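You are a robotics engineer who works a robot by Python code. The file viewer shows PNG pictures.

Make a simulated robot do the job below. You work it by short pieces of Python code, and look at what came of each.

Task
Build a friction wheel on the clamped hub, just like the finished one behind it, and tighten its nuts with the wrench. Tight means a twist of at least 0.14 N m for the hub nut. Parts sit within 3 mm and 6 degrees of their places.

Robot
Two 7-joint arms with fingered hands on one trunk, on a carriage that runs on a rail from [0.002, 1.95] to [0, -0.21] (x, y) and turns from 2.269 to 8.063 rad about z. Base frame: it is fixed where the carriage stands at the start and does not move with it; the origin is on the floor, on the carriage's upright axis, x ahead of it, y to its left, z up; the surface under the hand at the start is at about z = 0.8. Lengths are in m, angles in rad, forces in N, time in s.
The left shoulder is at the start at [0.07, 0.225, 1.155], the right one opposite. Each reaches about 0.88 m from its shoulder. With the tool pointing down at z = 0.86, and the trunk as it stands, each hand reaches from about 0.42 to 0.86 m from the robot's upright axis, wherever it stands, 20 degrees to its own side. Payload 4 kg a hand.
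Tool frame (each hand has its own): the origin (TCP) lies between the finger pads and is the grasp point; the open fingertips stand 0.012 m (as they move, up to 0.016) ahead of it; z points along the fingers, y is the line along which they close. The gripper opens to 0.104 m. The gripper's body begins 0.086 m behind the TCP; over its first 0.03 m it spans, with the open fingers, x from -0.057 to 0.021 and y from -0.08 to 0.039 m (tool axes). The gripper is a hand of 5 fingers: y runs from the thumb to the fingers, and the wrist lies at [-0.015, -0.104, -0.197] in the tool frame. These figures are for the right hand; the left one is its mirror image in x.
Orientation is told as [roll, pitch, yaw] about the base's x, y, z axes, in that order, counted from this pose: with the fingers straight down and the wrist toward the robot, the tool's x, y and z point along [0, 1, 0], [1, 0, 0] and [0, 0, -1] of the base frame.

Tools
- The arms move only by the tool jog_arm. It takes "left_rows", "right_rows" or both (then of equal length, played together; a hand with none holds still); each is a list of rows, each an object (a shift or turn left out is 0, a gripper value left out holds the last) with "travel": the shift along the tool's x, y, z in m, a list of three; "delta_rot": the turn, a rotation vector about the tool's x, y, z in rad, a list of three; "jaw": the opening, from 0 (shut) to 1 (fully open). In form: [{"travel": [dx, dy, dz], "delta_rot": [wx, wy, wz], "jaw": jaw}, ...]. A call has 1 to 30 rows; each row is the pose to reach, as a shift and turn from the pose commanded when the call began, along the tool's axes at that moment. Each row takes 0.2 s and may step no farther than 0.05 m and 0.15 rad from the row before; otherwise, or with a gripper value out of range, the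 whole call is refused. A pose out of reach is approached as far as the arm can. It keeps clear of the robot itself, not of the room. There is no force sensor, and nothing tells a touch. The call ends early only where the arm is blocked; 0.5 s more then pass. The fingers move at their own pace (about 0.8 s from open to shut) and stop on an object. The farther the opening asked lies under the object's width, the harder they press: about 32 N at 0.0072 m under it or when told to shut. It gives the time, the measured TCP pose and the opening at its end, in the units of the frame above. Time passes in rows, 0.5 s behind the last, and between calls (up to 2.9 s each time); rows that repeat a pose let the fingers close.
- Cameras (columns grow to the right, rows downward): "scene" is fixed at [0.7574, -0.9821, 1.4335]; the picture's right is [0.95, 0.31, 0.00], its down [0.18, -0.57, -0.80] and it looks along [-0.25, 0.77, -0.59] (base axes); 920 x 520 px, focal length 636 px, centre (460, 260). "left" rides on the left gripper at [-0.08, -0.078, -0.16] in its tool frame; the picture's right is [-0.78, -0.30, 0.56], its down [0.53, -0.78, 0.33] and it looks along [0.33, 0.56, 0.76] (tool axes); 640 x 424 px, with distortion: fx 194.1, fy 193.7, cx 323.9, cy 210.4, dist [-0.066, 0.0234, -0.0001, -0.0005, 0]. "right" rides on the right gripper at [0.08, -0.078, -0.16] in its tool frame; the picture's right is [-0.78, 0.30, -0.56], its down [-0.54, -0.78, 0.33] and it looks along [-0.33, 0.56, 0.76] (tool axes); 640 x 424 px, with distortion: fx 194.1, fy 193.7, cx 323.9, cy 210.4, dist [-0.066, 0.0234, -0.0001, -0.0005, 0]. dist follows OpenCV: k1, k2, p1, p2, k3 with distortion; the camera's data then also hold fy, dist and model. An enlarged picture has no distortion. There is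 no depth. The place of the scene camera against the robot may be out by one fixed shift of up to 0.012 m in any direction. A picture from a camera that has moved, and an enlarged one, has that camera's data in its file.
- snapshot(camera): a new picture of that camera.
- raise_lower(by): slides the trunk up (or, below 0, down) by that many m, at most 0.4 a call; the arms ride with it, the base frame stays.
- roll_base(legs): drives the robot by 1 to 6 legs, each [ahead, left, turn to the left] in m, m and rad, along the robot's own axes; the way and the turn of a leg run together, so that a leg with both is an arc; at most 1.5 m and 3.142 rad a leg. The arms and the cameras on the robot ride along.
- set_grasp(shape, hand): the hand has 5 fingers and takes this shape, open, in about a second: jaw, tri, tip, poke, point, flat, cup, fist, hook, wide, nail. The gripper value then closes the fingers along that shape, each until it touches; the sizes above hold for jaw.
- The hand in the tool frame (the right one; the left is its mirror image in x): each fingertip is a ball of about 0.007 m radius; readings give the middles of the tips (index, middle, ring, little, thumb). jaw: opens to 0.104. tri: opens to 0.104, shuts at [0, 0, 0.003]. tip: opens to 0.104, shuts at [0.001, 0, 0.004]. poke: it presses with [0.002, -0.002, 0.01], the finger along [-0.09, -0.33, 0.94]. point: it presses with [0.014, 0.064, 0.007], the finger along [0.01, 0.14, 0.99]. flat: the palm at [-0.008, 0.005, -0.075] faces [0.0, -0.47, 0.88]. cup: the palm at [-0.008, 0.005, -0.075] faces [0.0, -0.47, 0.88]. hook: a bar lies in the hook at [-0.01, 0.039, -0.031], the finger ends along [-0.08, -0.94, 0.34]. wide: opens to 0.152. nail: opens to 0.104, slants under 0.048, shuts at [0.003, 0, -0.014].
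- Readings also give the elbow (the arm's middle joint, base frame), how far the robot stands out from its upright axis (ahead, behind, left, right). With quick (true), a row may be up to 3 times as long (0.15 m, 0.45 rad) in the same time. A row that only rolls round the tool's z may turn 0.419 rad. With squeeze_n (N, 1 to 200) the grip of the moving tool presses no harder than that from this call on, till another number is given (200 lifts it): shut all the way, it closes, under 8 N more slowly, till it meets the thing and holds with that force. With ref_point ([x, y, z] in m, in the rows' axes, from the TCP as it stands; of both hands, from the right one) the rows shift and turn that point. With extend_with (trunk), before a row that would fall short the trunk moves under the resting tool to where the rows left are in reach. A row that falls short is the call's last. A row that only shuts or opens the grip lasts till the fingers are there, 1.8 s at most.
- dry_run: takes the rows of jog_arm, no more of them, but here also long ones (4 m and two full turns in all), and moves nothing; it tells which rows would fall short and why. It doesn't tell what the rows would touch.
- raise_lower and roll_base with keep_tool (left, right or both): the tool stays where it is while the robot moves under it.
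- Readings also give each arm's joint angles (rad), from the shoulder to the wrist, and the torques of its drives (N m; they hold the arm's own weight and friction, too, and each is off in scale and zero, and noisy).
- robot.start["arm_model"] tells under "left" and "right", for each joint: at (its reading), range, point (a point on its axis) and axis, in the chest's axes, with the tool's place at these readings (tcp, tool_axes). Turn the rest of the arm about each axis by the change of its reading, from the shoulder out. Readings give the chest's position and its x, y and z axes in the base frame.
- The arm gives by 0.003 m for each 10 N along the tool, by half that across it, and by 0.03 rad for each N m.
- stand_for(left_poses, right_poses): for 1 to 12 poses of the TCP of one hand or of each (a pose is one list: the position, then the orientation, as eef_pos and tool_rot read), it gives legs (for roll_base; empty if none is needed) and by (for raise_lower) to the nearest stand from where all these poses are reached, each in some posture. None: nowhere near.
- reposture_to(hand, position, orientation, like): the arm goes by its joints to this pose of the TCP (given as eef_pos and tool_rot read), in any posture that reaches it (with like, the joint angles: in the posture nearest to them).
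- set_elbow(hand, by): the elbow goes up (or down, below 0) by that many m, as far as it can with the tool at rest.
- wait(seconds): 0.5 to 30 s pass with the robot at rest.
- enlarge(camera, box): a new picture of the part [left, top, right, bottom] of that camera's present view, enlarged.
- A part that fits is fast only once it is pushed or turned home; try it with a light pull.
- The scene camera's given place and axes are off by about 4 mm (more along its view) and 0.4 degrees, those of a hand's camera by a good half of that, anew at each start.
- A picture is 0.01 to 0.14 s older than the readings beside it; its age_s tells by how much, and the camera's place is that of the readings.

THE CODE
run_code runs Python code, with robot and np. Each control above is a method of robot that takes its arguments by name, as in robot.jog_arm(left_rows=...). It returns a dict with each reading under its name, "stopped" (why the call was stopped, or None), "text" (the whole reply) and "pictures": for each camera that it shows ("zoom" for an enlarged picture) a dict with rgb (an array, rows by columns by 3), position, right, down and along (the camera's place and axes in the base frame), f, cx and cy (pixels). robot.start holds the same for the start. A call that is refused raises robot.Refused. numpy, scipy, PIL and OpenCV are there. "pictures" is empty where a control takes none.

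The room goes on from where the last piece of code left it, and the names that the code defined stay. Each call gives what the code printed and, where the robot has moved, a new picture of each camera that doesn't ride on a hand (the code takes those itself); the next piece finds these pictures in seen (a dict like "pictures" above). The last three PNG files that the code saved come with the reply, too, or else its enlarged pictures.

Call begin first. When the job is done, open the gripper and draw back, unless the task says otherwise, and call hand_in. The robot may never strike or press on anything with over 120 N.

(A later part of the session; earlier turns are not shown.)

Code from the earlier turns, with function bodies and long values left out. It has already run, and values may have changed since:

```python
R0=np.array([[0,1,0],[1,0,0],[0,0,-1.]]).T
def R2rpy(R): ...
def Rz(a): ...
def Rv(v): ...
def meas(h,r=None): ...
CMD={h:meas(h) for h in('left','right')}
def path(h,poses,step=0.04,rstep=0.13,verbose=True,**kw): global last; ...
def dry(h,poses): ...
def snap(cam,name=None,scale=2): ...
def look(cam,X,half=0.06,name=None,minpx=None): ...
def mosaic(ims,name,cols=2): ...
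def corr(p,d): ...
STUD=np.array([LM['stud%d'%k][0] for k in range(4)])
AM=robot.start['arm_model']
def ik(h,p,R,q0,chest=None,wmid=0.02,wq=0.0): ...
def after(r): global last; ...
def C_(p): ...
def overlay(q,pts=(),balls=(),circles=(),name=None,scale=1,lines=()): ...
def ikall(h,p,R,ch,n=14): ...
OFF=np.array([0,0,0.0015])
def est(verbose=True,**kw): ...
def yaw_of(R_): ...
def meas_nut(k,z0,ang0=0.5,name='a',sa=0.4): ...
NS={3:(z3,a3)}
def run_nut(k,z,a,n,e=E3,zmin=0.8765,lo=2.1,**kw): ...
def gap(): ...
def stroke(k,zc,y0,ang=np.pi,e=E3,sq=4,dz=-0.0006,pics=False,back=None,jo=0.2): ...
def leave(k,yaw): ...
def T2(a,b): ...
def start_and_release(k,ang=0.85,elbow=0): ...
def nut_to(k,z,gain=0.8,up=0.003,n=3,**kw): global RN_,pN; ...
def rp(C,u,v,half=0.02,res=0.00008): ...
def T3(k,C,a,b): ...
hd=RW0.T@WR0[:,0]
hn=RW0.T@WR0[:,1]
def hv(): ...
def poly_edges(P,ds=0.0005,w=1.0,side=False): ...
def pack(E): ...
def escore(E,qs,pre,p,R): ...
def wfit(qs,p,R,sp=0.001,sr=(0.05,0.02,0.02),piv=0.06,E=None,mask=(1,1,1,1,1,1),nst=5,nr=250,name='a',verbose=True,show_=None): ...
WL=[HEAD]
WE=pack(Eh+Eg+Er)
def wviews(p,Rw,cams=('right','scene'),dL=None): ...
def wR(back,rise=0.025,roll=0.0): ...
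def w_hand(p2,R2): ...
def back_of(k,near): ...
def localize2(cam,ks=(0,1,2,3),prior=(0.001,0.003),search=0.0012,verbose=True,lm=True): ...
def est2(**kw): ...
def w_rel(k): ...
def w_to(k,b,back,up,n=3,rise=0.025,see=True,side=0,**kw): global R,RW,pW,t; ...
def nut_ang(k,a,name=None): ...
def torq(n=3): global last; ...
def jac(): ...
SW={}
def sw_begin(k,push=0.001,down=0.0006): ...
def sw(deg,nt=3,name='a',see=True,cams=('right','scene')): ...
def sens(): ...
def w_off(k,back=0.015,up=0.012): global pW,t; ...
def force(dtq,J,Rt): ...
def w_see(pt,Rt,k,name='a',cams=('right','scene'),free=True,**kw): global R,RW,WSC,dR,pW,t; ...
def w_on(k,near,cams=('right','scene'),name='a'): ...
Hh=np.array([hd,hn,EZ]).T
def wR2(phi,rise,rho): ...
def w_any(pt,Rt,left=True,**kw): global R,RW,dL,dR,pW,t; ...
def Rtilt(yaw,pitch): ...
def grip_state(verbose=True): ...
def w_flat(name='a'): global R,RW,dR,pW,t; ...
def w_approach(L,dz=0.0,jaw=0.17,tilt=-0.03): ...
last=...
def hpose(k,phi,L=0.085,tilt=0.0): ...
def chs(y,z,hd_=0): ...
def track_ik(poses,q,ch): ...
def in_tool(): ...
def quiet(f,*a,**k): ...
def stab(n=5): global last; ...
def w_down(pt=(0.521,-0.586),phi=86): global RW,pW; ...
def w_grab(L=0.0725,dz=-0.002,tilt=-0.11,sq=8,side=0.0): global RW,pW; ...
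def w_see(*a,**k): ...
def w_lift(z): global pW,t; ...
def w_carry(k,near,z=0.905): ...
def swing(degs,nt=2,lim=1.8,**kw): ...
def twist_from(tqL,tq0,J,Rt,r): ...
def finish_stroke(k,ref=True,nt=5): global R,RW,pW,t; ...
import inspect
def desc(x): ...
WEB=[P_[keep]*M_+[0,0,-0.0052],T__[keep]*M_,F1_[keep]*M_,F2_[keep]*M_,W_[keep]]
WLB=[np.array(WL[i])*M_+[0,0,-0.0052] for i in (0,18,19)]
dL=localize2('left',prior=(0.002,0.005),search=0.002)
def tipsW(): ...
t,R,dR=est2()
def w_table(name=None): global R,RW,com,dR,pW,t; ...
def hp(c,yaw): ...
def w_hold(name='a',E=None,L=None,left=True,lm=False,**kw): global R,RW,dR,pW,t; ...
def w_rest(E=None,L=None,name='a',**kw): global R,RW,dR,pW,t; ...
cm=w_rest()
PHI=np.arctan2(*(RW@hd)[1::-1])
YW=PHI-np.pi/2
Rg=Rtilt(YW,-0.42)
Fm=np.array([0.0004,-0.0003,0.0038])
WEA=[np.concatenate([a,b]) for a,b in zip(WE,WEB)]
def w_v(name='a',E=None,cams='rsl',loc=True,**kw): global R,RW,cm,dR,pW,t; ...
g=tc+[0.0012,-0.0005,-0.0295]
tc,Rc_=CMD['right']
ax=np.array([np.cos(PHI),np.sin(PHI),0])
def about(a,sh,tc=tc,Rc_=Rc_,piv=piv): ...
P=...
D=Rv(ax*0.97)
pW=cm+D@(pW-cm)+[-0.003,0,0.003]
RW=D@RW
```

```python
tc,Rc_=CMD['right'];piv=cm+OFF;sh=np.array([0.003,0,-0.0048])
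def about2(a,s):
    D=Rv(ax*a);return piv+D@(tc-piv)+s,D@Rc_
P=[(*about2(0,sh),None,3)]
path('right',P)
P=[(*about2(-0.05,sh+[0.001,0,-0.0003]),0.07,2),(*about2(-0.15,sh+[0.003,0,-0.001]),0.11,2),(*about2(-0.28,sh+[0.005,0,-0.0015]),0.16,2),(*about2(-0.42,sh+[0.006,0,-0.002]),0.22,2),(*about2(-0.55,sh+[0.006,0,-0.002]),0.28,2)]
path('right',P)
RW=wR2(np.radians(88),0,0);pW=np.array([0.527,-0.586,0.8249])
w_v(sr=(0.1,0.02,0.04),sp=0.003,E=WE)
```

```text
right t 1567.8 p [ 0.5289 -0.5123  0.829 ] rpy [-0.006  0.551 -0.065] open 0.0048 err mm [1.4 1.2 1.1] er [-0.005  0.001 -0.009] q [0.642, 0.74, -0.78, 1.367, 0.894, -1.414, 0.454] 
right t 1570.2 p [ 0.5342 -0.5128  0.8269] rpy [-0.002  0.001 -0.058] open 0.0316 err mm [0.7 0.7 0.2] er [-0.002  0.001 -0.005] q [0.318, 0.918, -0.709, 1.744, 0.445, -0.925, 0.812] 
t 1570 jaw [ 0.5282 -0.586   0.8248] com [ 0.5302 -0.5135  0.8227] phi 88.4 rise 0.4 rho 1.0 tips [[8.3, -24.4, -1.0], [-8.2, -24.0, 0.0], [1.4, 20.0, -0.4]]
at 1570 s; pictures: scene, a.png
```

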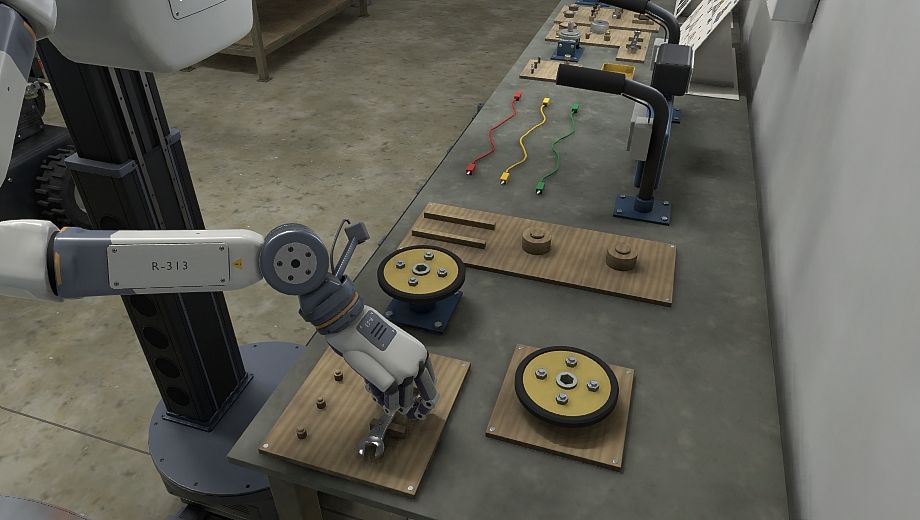

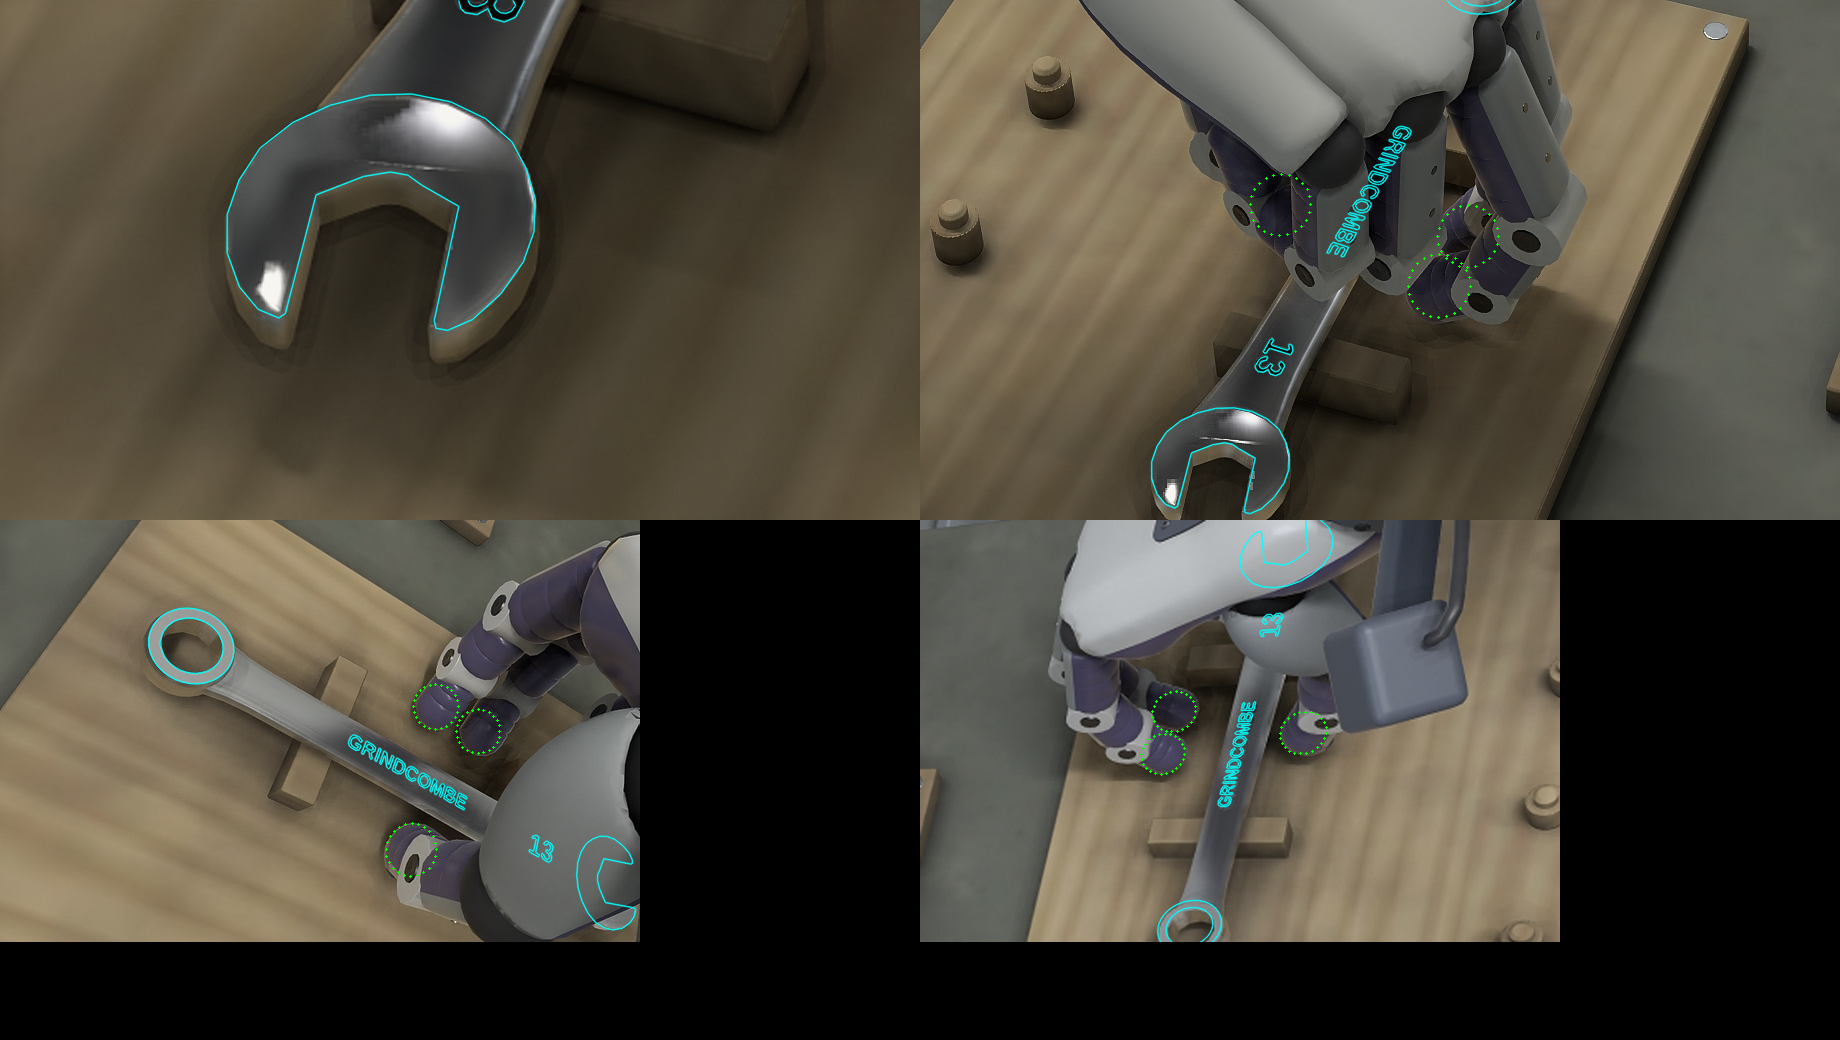

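```python
tc,Rc_=CMD['right'];path('right',[(tc+[0,0,0.1],Rc_,None,6)])
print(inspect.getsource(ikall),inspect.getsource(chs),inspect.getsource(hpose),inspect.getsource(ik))
print(snap('left')['position'],meas('left')[0],last['chest position'])
def gp(k,phi,rev=False,L=0.0725,tilt=-0.11):
    p=np.r_[STUD[k][:2]+L*np.array([np.cos(phi),np.sin(phi)]),0.8775];return p,Rtilt(phi+(-1 if rev else 1)*np.pi/2,tilt)
for lo in (225,205,185,165,145,125):
    P=[(*gp(0,np.radians(a)),None,1) for a in np.linspace(250,lo,5)]
    print(lo,dry('right',P).split('\n')[0][:300])
P=[(*gp(0,np.radians(a),True),None,1) for a in (180,220,260,220,180,140,100)]
print('rev',dry('right',P).split('\n')[0][:300])
```

```text
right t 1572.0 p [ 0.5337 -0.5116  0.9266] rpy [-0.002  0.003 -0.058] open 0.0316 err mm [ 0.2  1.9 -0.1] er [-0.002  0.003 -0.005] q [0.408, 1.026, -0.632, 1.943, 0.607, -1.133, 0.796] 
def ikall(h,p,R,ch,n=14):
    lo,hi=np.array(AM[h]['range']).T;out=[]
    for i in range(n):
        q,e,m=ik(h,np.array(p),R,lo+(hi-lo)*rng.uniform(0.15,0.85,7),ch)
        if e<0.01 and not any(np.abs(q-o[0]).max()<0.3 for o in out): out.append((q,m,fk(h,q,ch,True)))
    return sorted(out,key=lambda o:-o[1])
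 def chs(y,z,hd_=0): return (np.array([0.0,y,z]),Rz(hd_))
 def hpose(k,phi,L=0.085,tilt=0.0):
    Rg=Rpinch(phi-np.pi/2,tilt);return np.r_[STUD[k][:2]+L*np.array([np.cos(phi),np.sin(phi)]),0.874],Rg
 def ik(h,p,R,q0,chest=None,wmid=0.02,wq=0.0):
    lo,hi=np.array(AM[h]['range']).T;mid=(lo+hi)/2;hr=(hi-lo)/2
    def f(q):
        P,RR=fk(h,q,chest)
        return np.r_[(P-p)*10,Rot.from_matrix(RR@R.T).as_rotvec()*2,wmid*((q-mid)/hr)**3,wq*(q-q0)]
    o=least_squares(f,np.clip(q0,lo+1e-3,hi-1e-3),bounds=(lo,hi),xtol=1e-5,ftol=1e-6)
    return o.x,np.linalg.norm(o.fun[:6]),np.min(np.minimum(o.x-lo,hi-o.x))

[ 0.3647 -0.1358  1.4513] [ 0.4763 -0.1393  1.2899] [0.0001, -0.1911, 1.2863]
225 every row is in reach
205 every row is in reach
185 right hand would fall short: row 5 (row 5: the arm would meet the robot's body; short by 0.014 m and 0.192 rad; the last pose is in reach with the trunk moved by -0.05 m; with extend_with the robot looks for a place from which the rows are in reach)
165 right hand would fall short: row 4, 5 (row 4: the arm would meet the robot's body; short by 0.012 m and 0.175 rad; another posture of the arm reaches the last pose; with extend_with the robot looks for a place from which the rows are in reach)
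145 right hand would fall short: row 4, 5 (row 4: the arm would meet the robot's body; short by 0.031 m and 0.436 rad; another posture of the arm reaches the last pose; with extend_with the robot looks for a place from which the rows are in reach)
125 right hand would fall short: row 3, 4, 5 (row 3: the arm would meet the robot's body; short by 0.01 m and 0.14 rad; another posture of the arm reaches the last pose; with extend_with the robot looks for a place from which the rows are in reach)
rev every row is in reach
at 1572 s; pictures: scene
```

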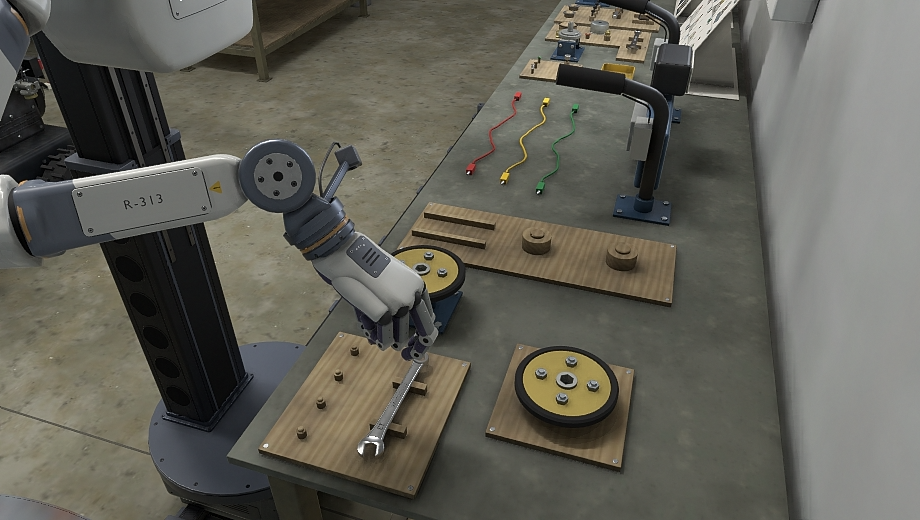

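```python
for lo in (185,165,145,125):
    poses=[list(gp(0,np.radians(a))[0])+list(R2rpy(gp(0,np.radians(a))[1])) for a in np.linspace(250,lo,5)]
    r=robot.stand_for(right_poses=[[float(x) for x in p] for p in poses]);print(lo,r['text'][:300])
print(AM['right']['range'])
q0=np.array(last['right_joint angles'])
for y,z,h in [(-0.19,1.29,0),(0.0,1.29,-0.3),(0.1,1.29,-0.6),(0.2,1.29,-0.7),(0.2,1.22,-0.7),(0.2,1.29,-0.4),(0.3,1.25,-0.6),(0.3,1.25,-0.3),(0.1,1.29,-0.3)]:
    out=track_ik([gp(0,np.radians(a)) for a in np.linspace(255,125,14)],q0,chs(y,z,h))
    print((y,z,h),'err',np.round(max(o[1] for o in out),3),'margin',[round(o[2],2) for o in out[::2]],np.round(out[0][0],2),np.round(out[-1][0],2))
```

```text
185 legs: []
by: 0.1
165 legs: []
by: -0.2
145 legs: []
by: 0.0
125 legs: []
by: -0.1
[[-1.15192, 2.96706], [-0.40143, 2.56563], [-2.56563, 2.56563], [0.03491, 2.51327], [-2.86234, 2.86234], [-2.00713, 2.00713], [-3.00197, 3.00197]]
(-0.19, 1.29, 0) err 1.094 margin [np.float64(0.32), np.float64(0.34), np.float64(0.29), np.float64(0.11), np.float64(0.0), np.float64(0.0), np.float64(0.0)] [-0.07  0.43 -0.48  2.2  -0.23 -1.42  0.88] [ 0.07 -0.4  -0.28  1.62 -0.78 -2.01  2.55]
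(0.0, 1.29, -0.3) err 0.646 margin [np.float64(0.58), np.float64(0.5), np.float64(0.46), np.float64(0.29), np.float64(0.12), np.float64(0.0), np.float64(0.0)] [ 0.4   0.87 -0.83  1.94  0.28 -1.03  0.94] [ 0.29 -0.4  -0.12  1.42 -0.98 -2.01  2.11]
(0.1, 1.29, -0.6) err 0.183 margin [np.float64(0.98), np.float64(0.85), np.float64(0.55), np.float64(0.37), np.float64(0.19), np.float64(0.02), np.float64(0.0)] [ 0.69  0.59 -0.94  1.53  0.55 -0.88  0.48] [ 1.27 -0.12 -1.88  0.81  1.36 -1.91  2.91]
(0.2, 1.29, -0.7) err 0.005 margin [np.float64(0.86), np.float64(0.91), np.float64(0.8), np.float64(0.49), np.float64(0.31), np.float64(0.24), np.float64(0.17)] [ 0.85  0.46 -0.93  1.13  0.85 -0.76  0.06] [ 1.18 -0.28 -1.53  0.29  0.83 -1.84  2.45]
(0.2, 1.22, -0.7) err 0.001 margin [np.float64(0.93), np.float64(0.97), np.float64(0.7), np.float64(0.45), np.float64(0.32), np.float64(0.25), np.float64(0.16)] [ 0.94  0.53 -0.95  1.27  0.88 -0.89  0.14] [ 1.41 -0.14 -1.91  0.65  1.35 -1.92  2.62]
(0.2, 1.29, -0.4) err 0.001 margin [np.float64(1.07), np.float64(0.9), np.float64(0.76), np.float64(0.44), np.float64(0.27), np.float64(0.22), np.float64(0.17)] [ 0.56  0.89 -0.73  1.44  0.83 -0.72  0.28] [ 1.37  0.32 -1.99  1.03  1.46 -1.79  2.9 ]
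(0.3, 1.25, -0.6) err 0.001 margin [np.float64(0.87), np.float64(1.06), np.float64(0.92), np.float64(0.63), np.float64(0.42), np.float64(0.31), np.float64(0.22)] [ 0.91  0.55 -0.71  0.91  1.07 -0.82 -0.31] [ 1.29  0.   -1.65  0.41  1.   -1.83  2.36]
(0.3, 1.25, -0.3) err 0.001 margin [np.float64(1.2), np.float64(1.05), np.float64(0.91), np.float64(0.63), np.float64(0.39), np.float64(0.26), np.float64(0.22)] [ 0.5   1.   -0.45  1.23  1.16 -0.76 -0.13] [ 1.43  0.61 -1.95  1.06  1.38 -1.8   2.72]
(0.1, 1.29, -0.3) err 0.208 margin [np.float64(0.74), np.float64(0.62), np.float64(0.51), np.float64(0.39), np.float64(0.23), np.float64(0.07), np.float64(0.0)] [ 0.39  1.   -0.74  1.77  0.51 -0.82  0.74] [ 0.5  -0.4   0.21  1.28 -1.16 -2.01  1.91]
at 1572 s; pictures: scene
```

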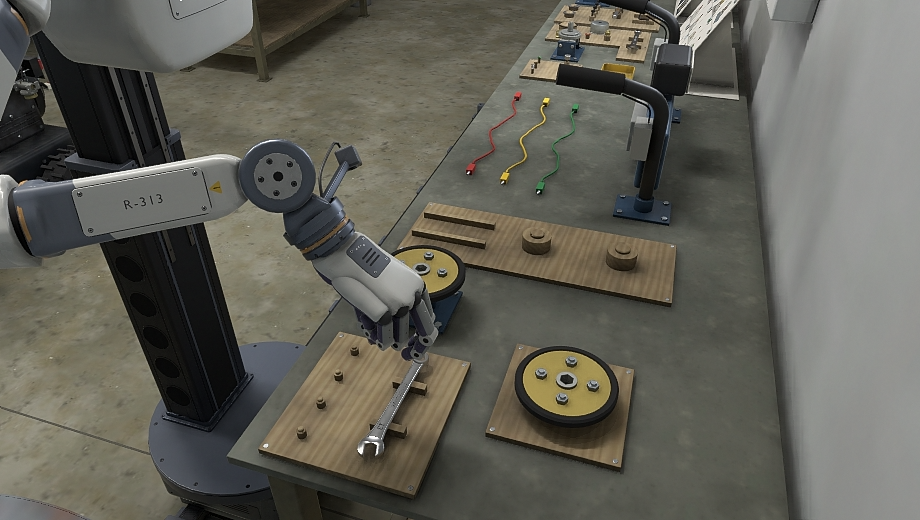

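```python
PHI=np.arctan2(*(RW@hd)[1::-1]);up=cm+[0,0,0.1]
P=[(up,Rz(1.2)@R0,0.22,10),(up,Rz(2.4)@R0,None,10),(cm+[0,0,0.04],Rtilt(PHI+np.pi/2,-0.11),None,8)]
tx=dry('right',[(p[0],p[1],None,1) for p in P]);print(tx[:300])
if 'short' not in tx:
    path('right',P);print(last['right_elbow']);w_flat();print(pW,RW@hd)
```

```text
every row is in reach
right fingertips at the last pose, as now bent (base frame): [[0.508, -0.52, 0.862], [0.508, -0.503, 0.863], [0.544, -0.488, 0.918], [0.546, -0.476, 0.924], [0.553, -0.513, 0.858]]
right t 1578.0 p [ 0.5287 -0.5137  0.8641] rpy [ 0.004 -0.105  3.11 ] open 0.0245 err mm [-1.5 -0.2  1.4] er [-0.004 -0.005 -0.004] q [1.1, 0.454, -1.312, 0.665, 1.45, -2.0, -2.89] 
[0.3539, -0.5415, 1.152]
right loc ns0:0.1 ns1:0.1 ns3:0.0 fs0:0.1 fs3:0.1 d [-0.4  0.1 -0.2  2.  -1.1  2.1]
  true-cmd mm [-1.3 -0.7  0.5] rot [-0.005 -0.002 -0.004]  true-read [ 0.1 -0.5 -0.8]
wrench [ 0.5284 -0.5861  0.825 ] jaw back 103.0 handle rise 0.2 roll -0.6 score 3.94
   tips in wrench frame (L, side, above mid) mm [[62.1, 20.8, 37.4], [80.1, 20.4, 38.8], [71.9, -17.0, 33.8]]
[ 0.5284 -0.5861  0.825 ] [0.0272 0.9996 0.0043]
at 1578 s; pictures: scene, a.png
```

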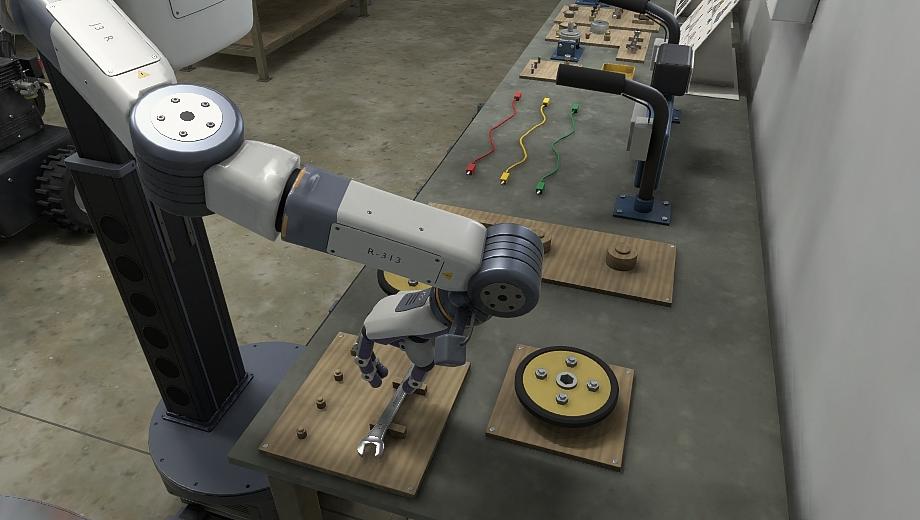

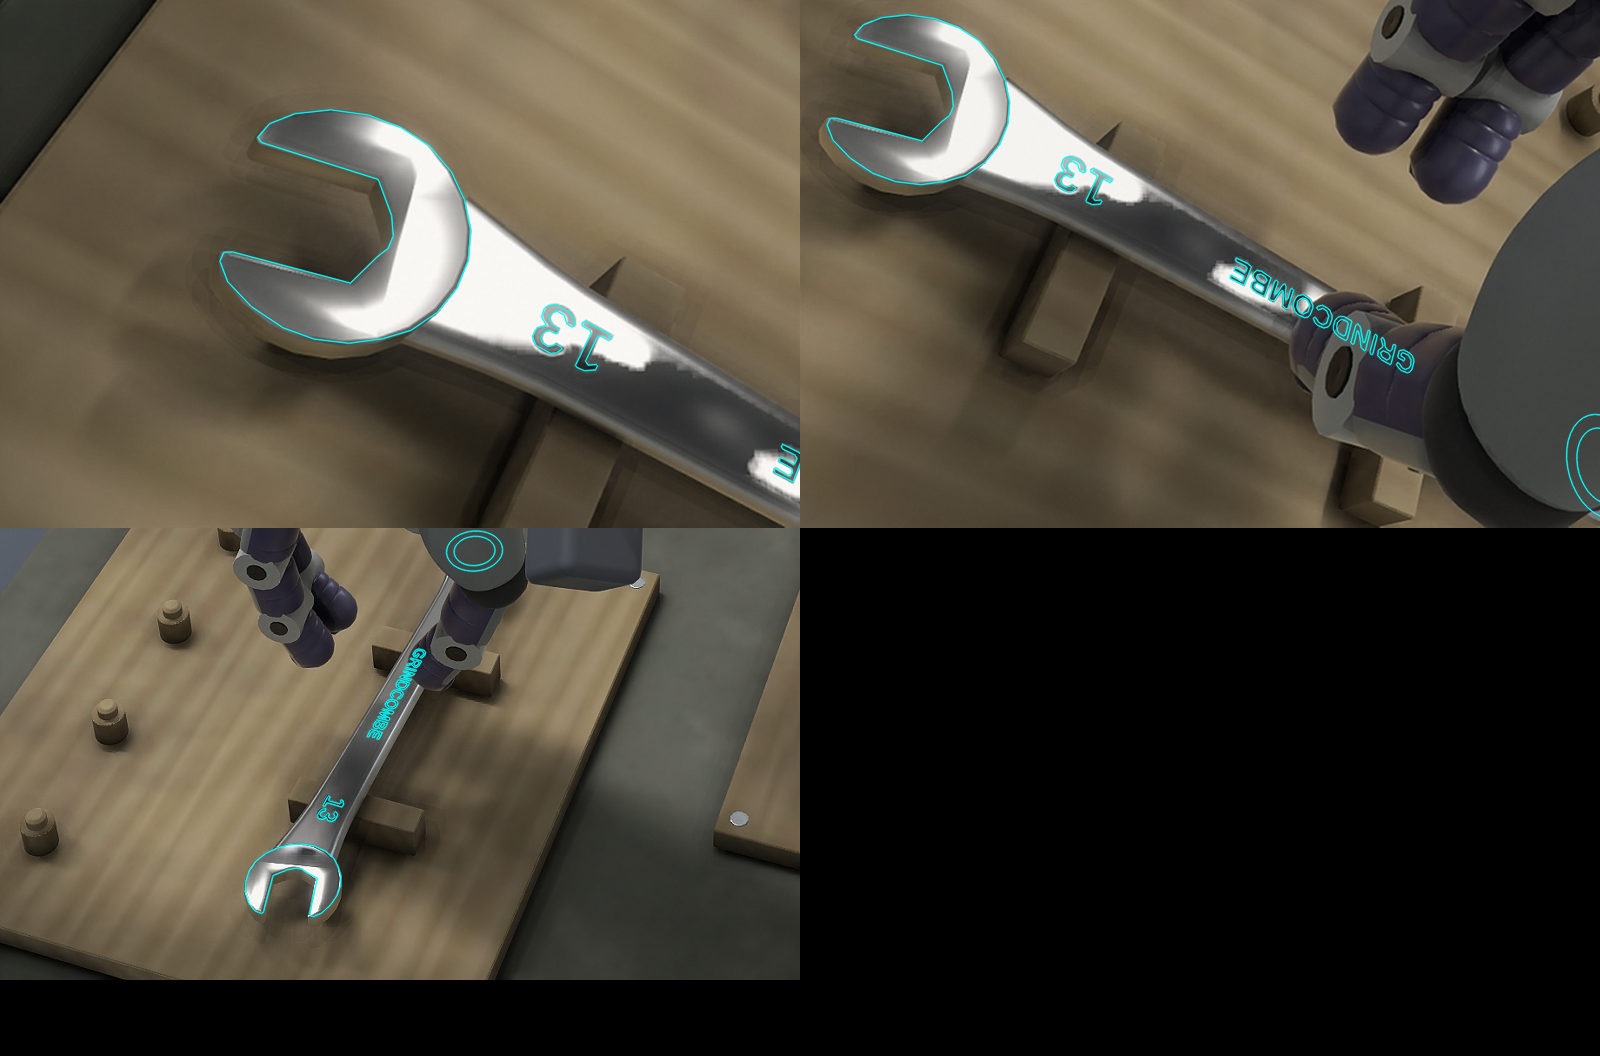

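```python
after(robot.set_elbow(hand='right',by=-0.08));print(last['right_joint angles'],last['right_elbow'])
tc,Rc_=CMD['right'];tx=dry('right',[(tc+[0.002,0,-0.04],Rc_,None,1)]);print(tx[:300])
if 'short' in tx:
    after(robot.raise_lower(by=-0.05,keep_tool='right'));print(last['right_joint angles'],last['chest position'])
    tx=dry('right',[(tc+[0.002,0,-0.04],Rc_,None,1)]);print(tx[:300])
if 'short' not in tx:
    quiet(w_flat);w_grab();print(last['right_joint angles']);in_tool()
```

```text
[1.1, 0.452, -1.312, 0.663, 1.45, -1.998, -2.89] [0.3539, -0.5415, 1.152]
every row is in reach
right fingertips at the last pose, as now bent (base frame): [[0.513, -0.521, 0.821], [0.513, -0.504, 0.822], [0.546, -0.488, 0.878], [0.548, -0.477, 0.884], [0.551, -0.513, 0.818]]
   tips in wrench frame (L, side, above mid) mm [[62.5, 21.0, -0.4], [80.5, 20.7, 1.0], [72.6, -16.7, -3.4]]
   tips in wrench frame (L, side, above mid) mm [[63.6, 13.6, -1.2], [80.7, 13.8, -1.8], [72.7, -11.1, -1.7]]
[1.103, 0.356, -1.45, 0.457, 1.513, -1.908, -3.007]
   t 1583 in tool [-2.5 -2.2 -1.2] yaw 1.1 pitch 0.4 roll -5.8
at 1583 s; pictures: scene, a.png
```

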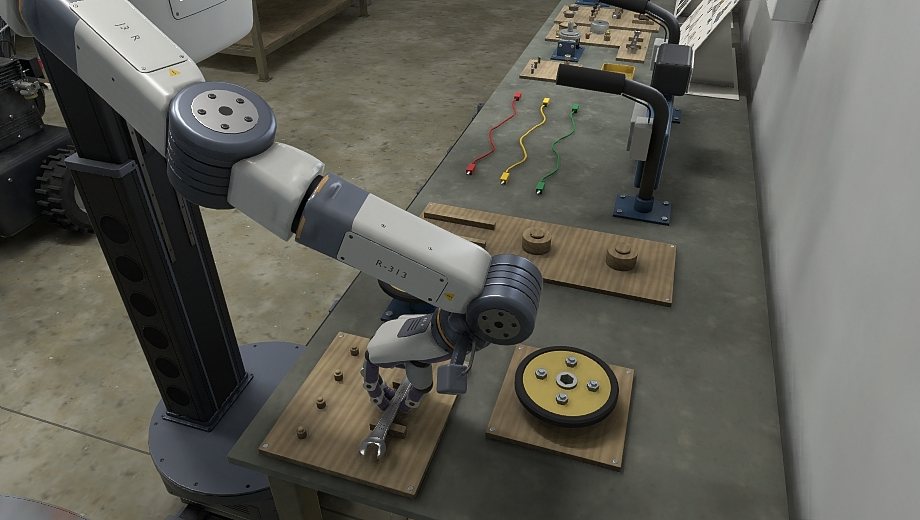

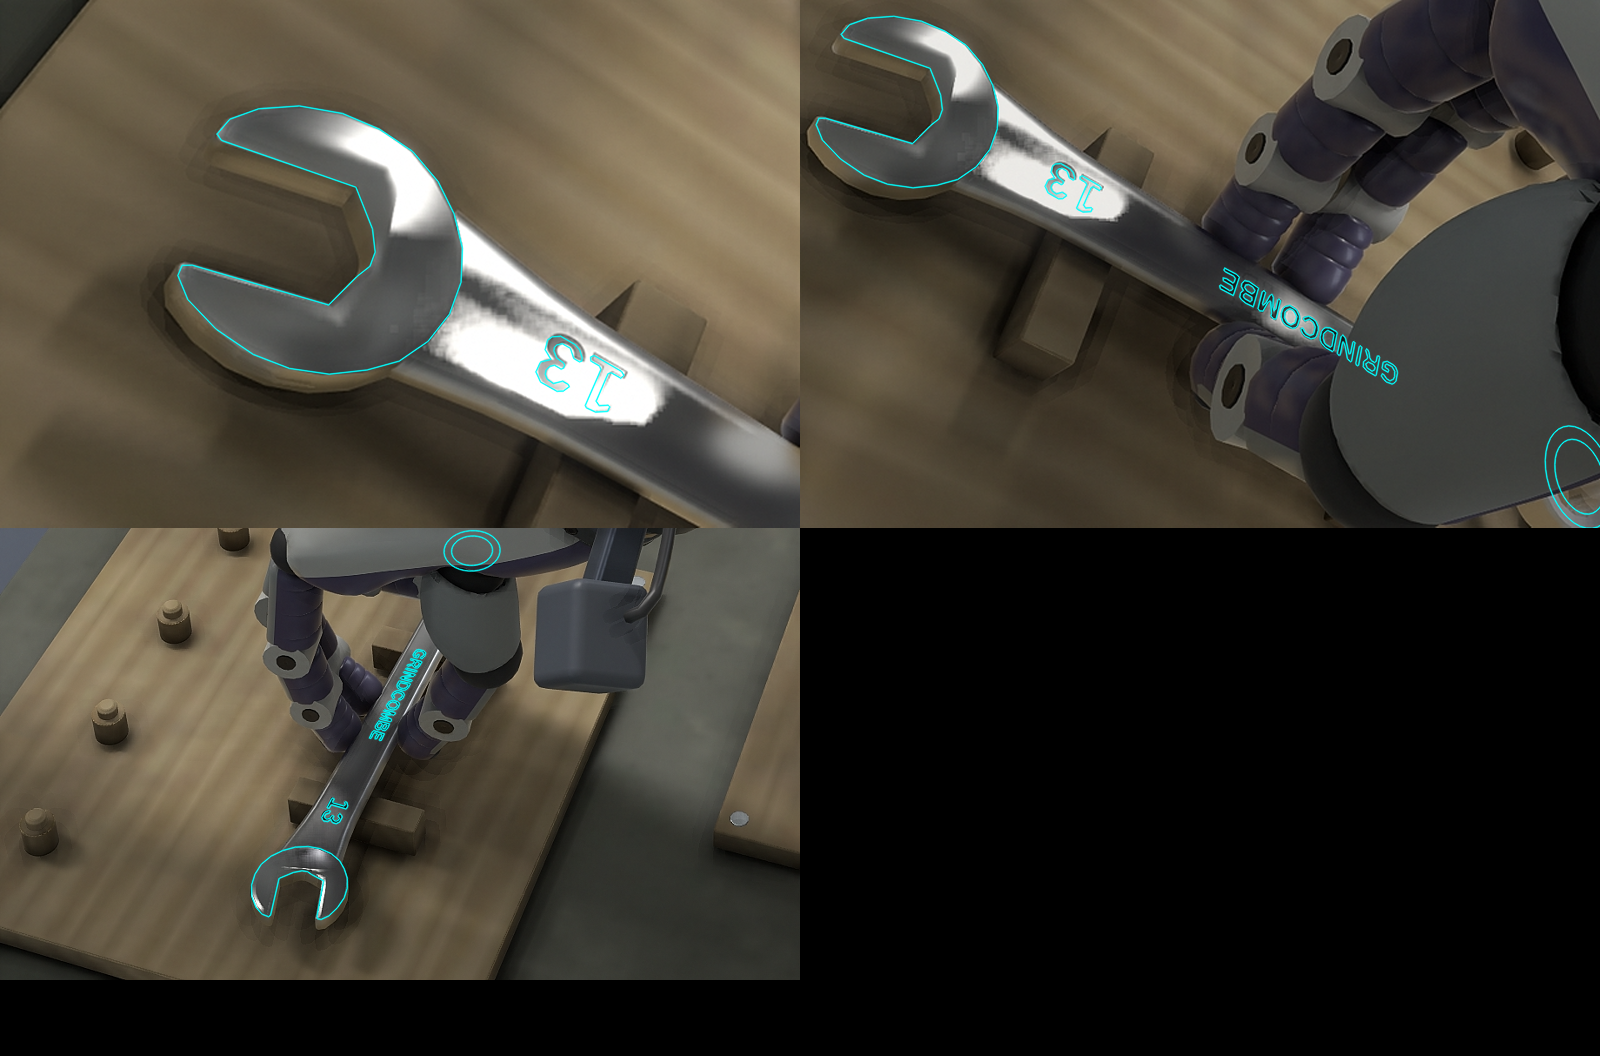

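```python
src=inspect.getsource(w_on).replace('WSC<1.0','WSC<0.8');exec(src)
def w_unload(name='a'):
    k=SW['k']
    for i in range(4):
        b=np.arctan2(RW[1,0],RW[0,0]);a=SW['an']+np.pi/6;x=np.degrees((a-b+np.pi/6)%(np.pi/3)-np.pi/6)   # >0: jaw is ahead of the nut (loaded)
        r_=SW['log'][-1];lag=SW['deg']-r_['wrench']
        print('   jaw ahead of nut %.1f, wrench lag %.1f'%(x,lag))
        if i>0 and x<1.0: return True
        sw(SW['deg']-(max(lag,0)+max(x,1.5) if i==0 else max(x,1.0)),nt=1,name=name)
    return False
def w_off(k,back=0.015,up=0.012):
    global t,pW
    b=np.arctan2(RW[1,0],RW[0,0]);tc,Rc_=CMD['right'];u=Rz(b)@[1,0,0];p0=pW.copy();keepa=NS[k][1];NS[k]=(NS[k][0],SW['an']%(np.pi/3))
    path('right',[(tc+u*0.0035+[0,0,0.0005],Rc_,None,3)],verbose=False)
    w_see(p0+u*0.0025,RW,k);mv=(pW-p0)@u
    if mv<0.0015 or WSC<0.8:
        print('wrench did not follow: %.1f mm'%(mv*1000));path('right',[(tc,Rc_,None,3)],verbose=False);w_see(p0,RW,k);return False
    path('right',[(tc+u*back+[0,0,0.0012],Rc_,None,6),(tc+u*back+[0,0,up],Rc_,None,3)],verbose=False)
    w_see(p0+u*back+[0,0,up],RW,k)
    z,a=meas_nut(k,0.875,NS[k][1],name='b',sa=0.1);NS[k]=(z,a);return True
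TURN={0:0,1:180.0,2:0,3:0};LOGS=[]
def finish_stroke(k,ref=True,nt=5):
    global t,pW,RW,R
    tqL=torq(nt).mean(0);J,_=jac();Rt=R.copy();r=R.T@(t-STUD[k]);print('loaded',np.round(tqL,2))
    dg=SW['deg'];keep=dict(SW);p_on,R_on=pW.copy(),RW.copy();LOGS.append((k,list(SW['log'])))
    FS.update(tqL=tqL,J=J,Rt=Rt,r=r,dg=dg,p_on=p_on,R_on=R_on,k=k)
    TURN[k]+=SW['log'][-1]['nut']
    if not w_unload(): print('not unloaded');return
    if not w_off(k): return
    print('nut now %.1f, total %.0f'%(np.degrees(NS[k][1]),TURN[k]))
    if ref: return air_ref(nt)
def air_ref(nt=5):
    k,dg=FS['k'],FS['dg']
    SW['t']=SW['t']+[0,0,0.016];c=STUD[k];D=Rz(-np.radians(dg-8))
    path('right',[(c+D@(SW['t']-c)+SW['e'],D@SW['R'],None,4)],verbose=False);SW['deg']=dg-8
    quiet(sw,dg,nt=nt,see=False);tq0=SW['log'].pop()['tq'];print('free  ',np.round(tq0,2))
    w_see(FS['p_on']+[0,0,0.016],FS['R_on'],k,name=None)
    return twist_from(FS['tqL'],tq0,FS['J'],FS['Rt'],FS['r'])
FS={}
w_lift(0.835);quiet(w_flat);in_tool();grip_state()
after(robot.wait(seconds=2));quiet(w_flat);in_tool()
for a in (np.arange(49,-86,-20),):
    print(dry('right',[(gp(2,np.radians(49))[0]+[0,0,0.04],gp(2,np.radians(49))[1],None,1)]+[(*gp(2,np.radians(x)),None,1) for x in a])[:300])
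```

```text
t 1584 in tool [-2.5 -2.3 -1.1] yaw 1.2 pitch 0.7 roll -6.0
   tips in wrench frame (L, side, above mid) mm [[63.6, 13.7, -1.0], [80.7, 13.9, -1.7], [72.6, -11.0, -1.7]]
   t 1586 in tool [-2.2 -2.7 -1.3] yaw -1.2 pitch 2.6 roll -5.1
every row is in reach
right fingertips at the last pose, as now bent (base frame): [[0.552, -0.368, 0.876], [0.558, -0.385, 0.876], [0.542, -0.407, 0.943], [0.543, -0.419, 0.948], [0.532, -0.383, 0.874]]
at 1586 s; pictures: scene, a.png
```

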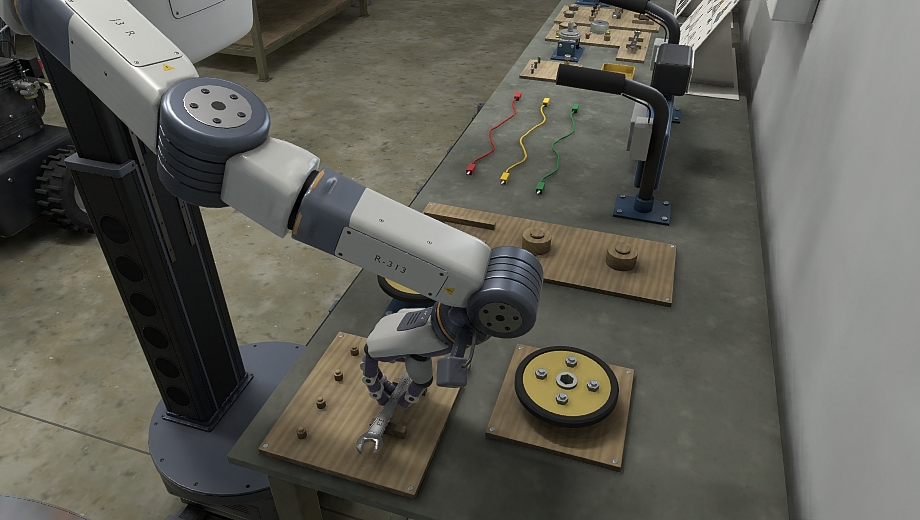

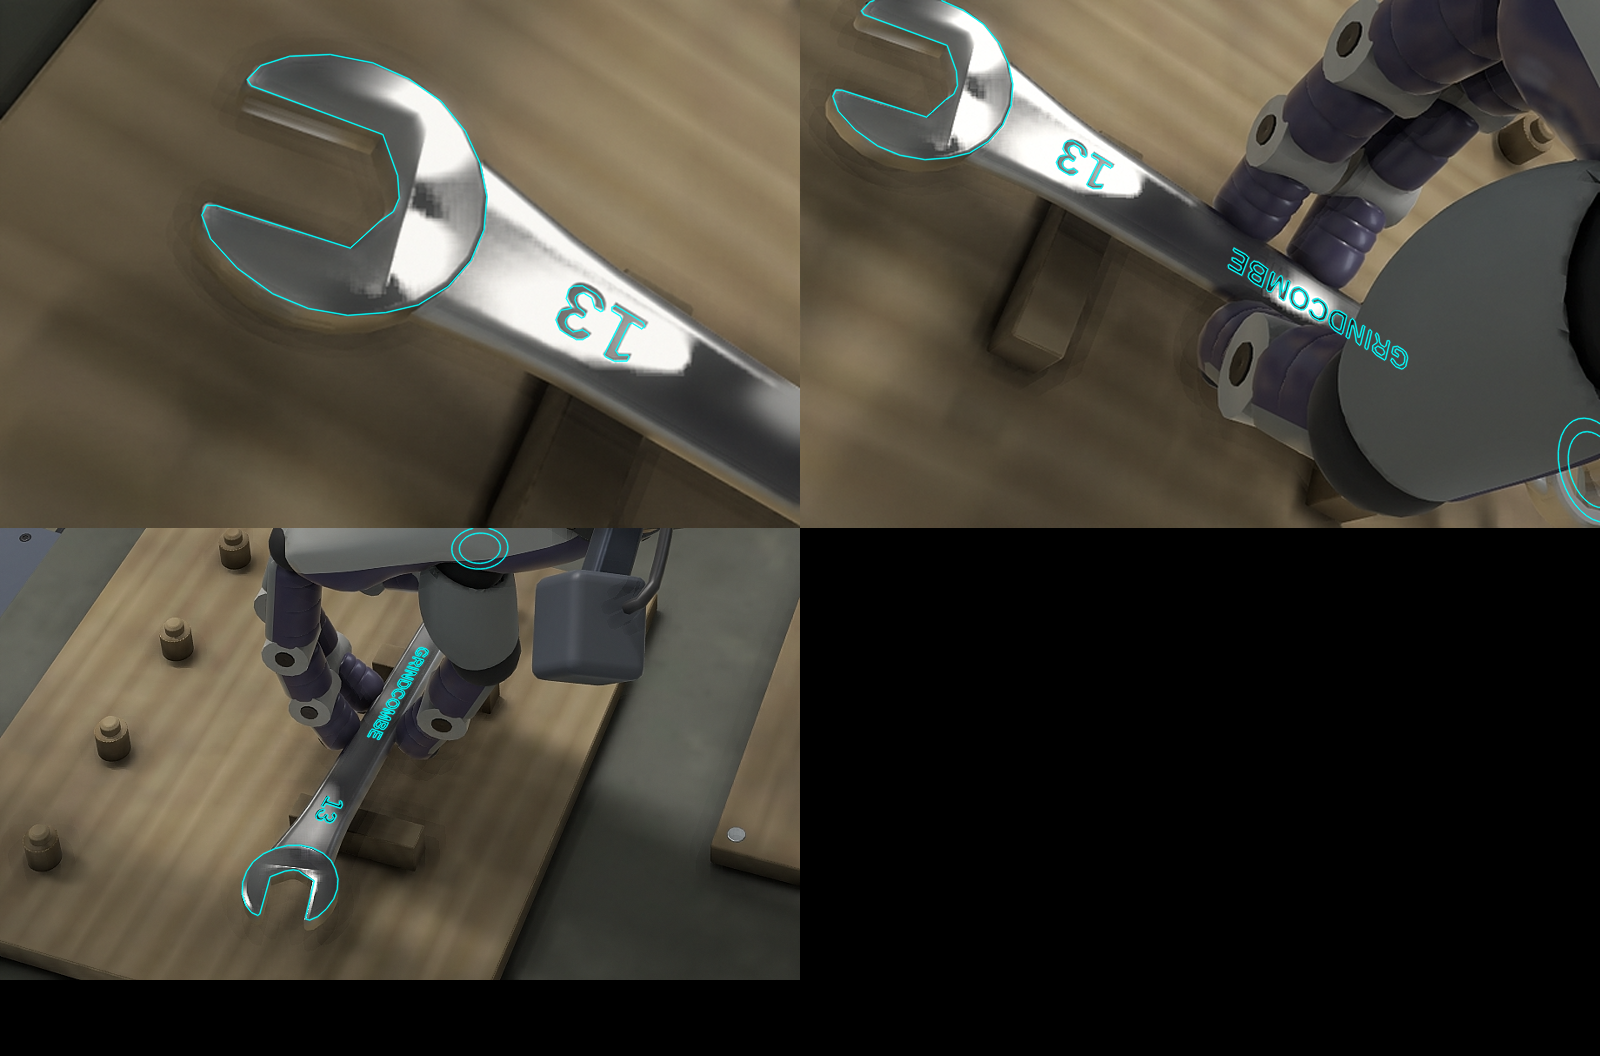

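```python
for i in range(3):
    after(robot.wait(seconds=2));quiet(w_flat);in_tool()
grip_state()
```

```text
t 1588 in tool [-2.7 -2.6 -1.1] yaw -0.0 pitch 1.7 roll -5.4
   t 1590 in tool [-2.7 -2.6 -1.2] yaw -0.1 pitch 1.8 roll -5.4
   t 1592 in tool [-2.6 -2.4 -0.8] yaw 0.7 pitch 1.7 roll -7.2
   tips in wrench frame (L, side, above mid) mm [[63.3, 13.6, -0.2], [82.2, 13.3, -1.3], [72.2, -10.3, -2.5]]
at 1592 s; pictures: scene, a.png
```

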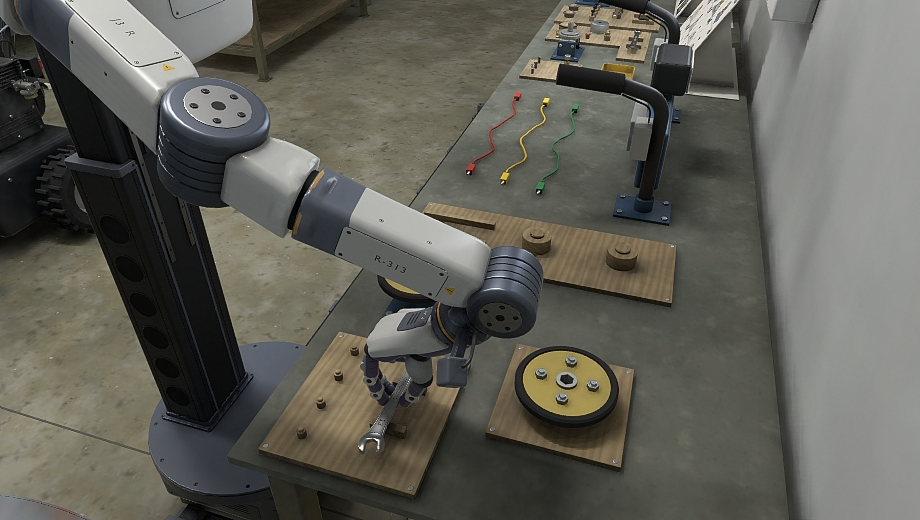

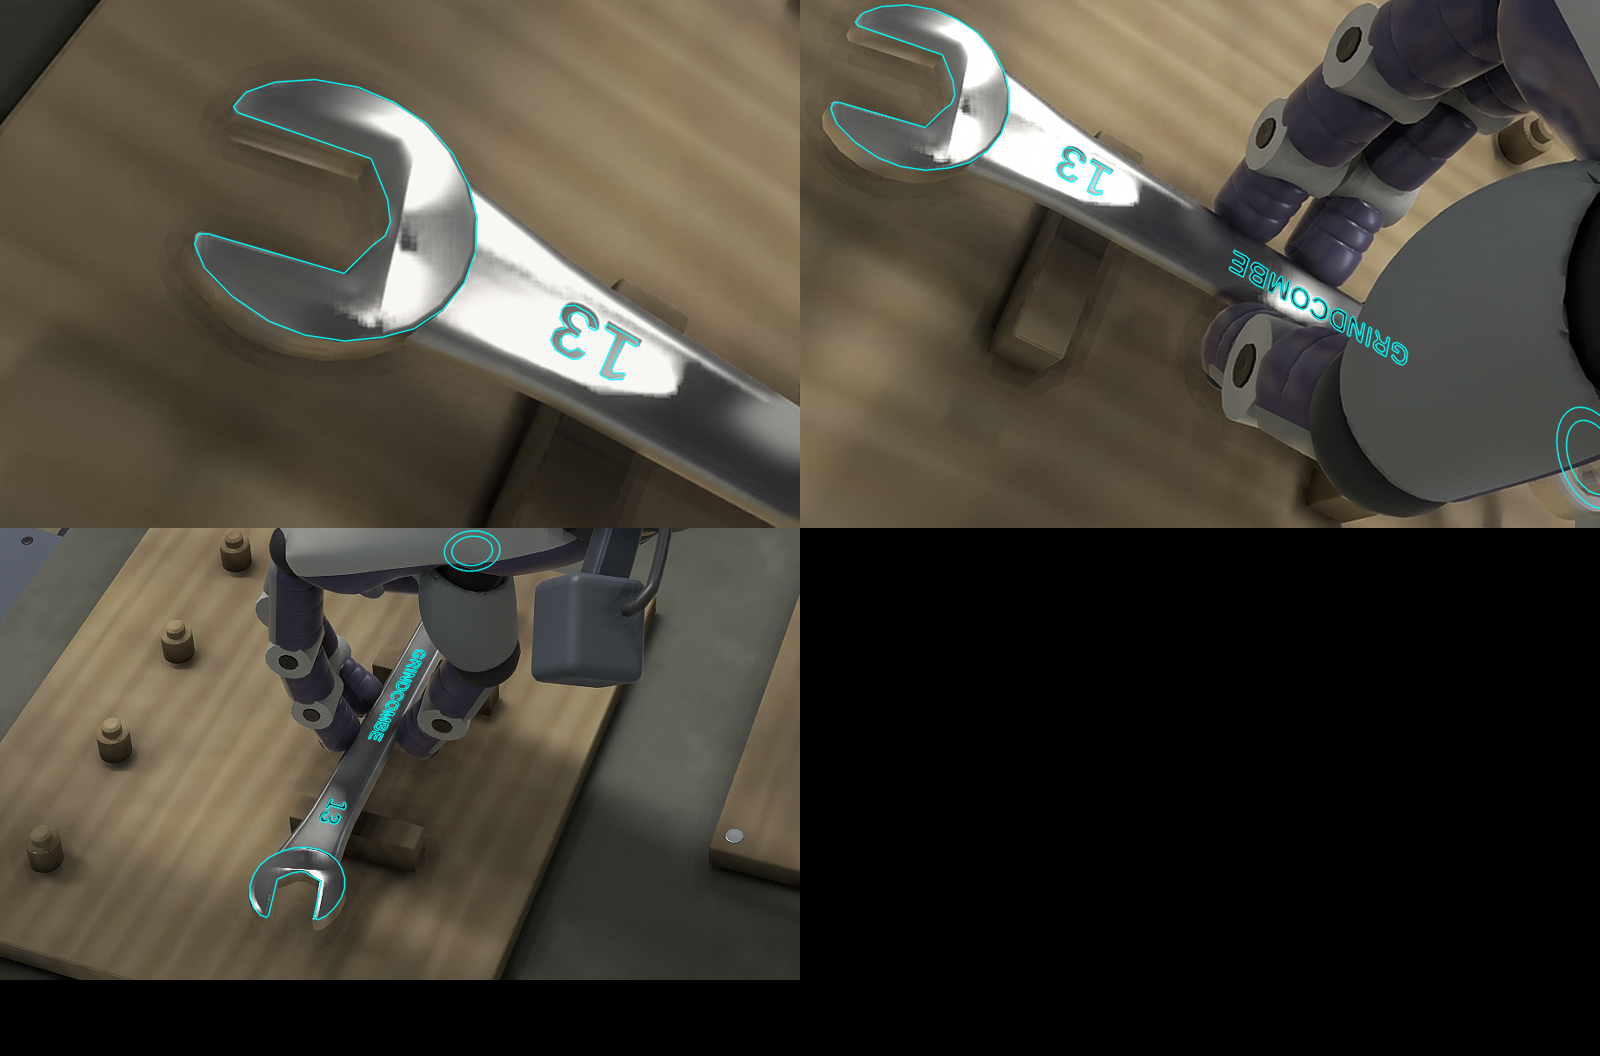

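```python
w_carry(2,63);print(last['right_joint angles'],last['right_elbow'])
print(w_on(2,63))
```

```text
[1.194, 0.072, -1.288, 0.483, 1.866, -1.709, -2.037] [0.3892, -0.4215, 1.1658]
insert at 63.5
right t 1597.0 p [ 0.576  -0.239   0.8936] rpy [-0.001 -0.129  2.417] open 0.0101 err mm [ 0.6 -0.6  0. ] er [ 0.005 -0.002  0.   ] q [1.183, 0.038, -1.29, 0.408, 1.854, -1.702, -2.089] 
   t 1597 jaw back 18.7 side -1.2 up 13.2 ang 0.6 | rise 3.3 roll 2.1 | grip z -0.6 yaw 1.5 pitch 3.3 roll -5.3 sc 1.20
right t 1598.3 p [ 0.5733 -0.2417  0.8787] rpy [ 0.032 -0.092  2.405] open 0.01 err mm [ 0.4  0.5 -0.4] er [ 0.005 -0.002  0.004] q [1.168, 0.035, -1.307, 0.412, 1.822, -1.677, -2.068] 
   t 1598 jaw back 13.9 side 0.0 up 2.1 ang -0.2 | rise 0.8 roll -0.1 | grip z -0.5 yaw 1.0 pitch 2.7 roll -5.3 sc 1.14
right t 1599.9 p [ 0.5673 -0.2548  0.8785] rpy [ 0.027 -0.099  2.405] open 0.01 err mm [ 0.5 -0.9  0.3] er [ 0.003  0.006 -0.001] q [1.161, 0.113, -1.356, 0.536, 1.883, -1.653, -2.032] 
   t 1600 jaw back 0.7 side 0.0 up 0.4 ang 0.5 | rise 1.5 roll 0.3 | grip z -0.7 yaw 1.7 pitch 3.0 roll -5.3 sc 1.18
True
at 1600 s; pictures: scene, a.png
```

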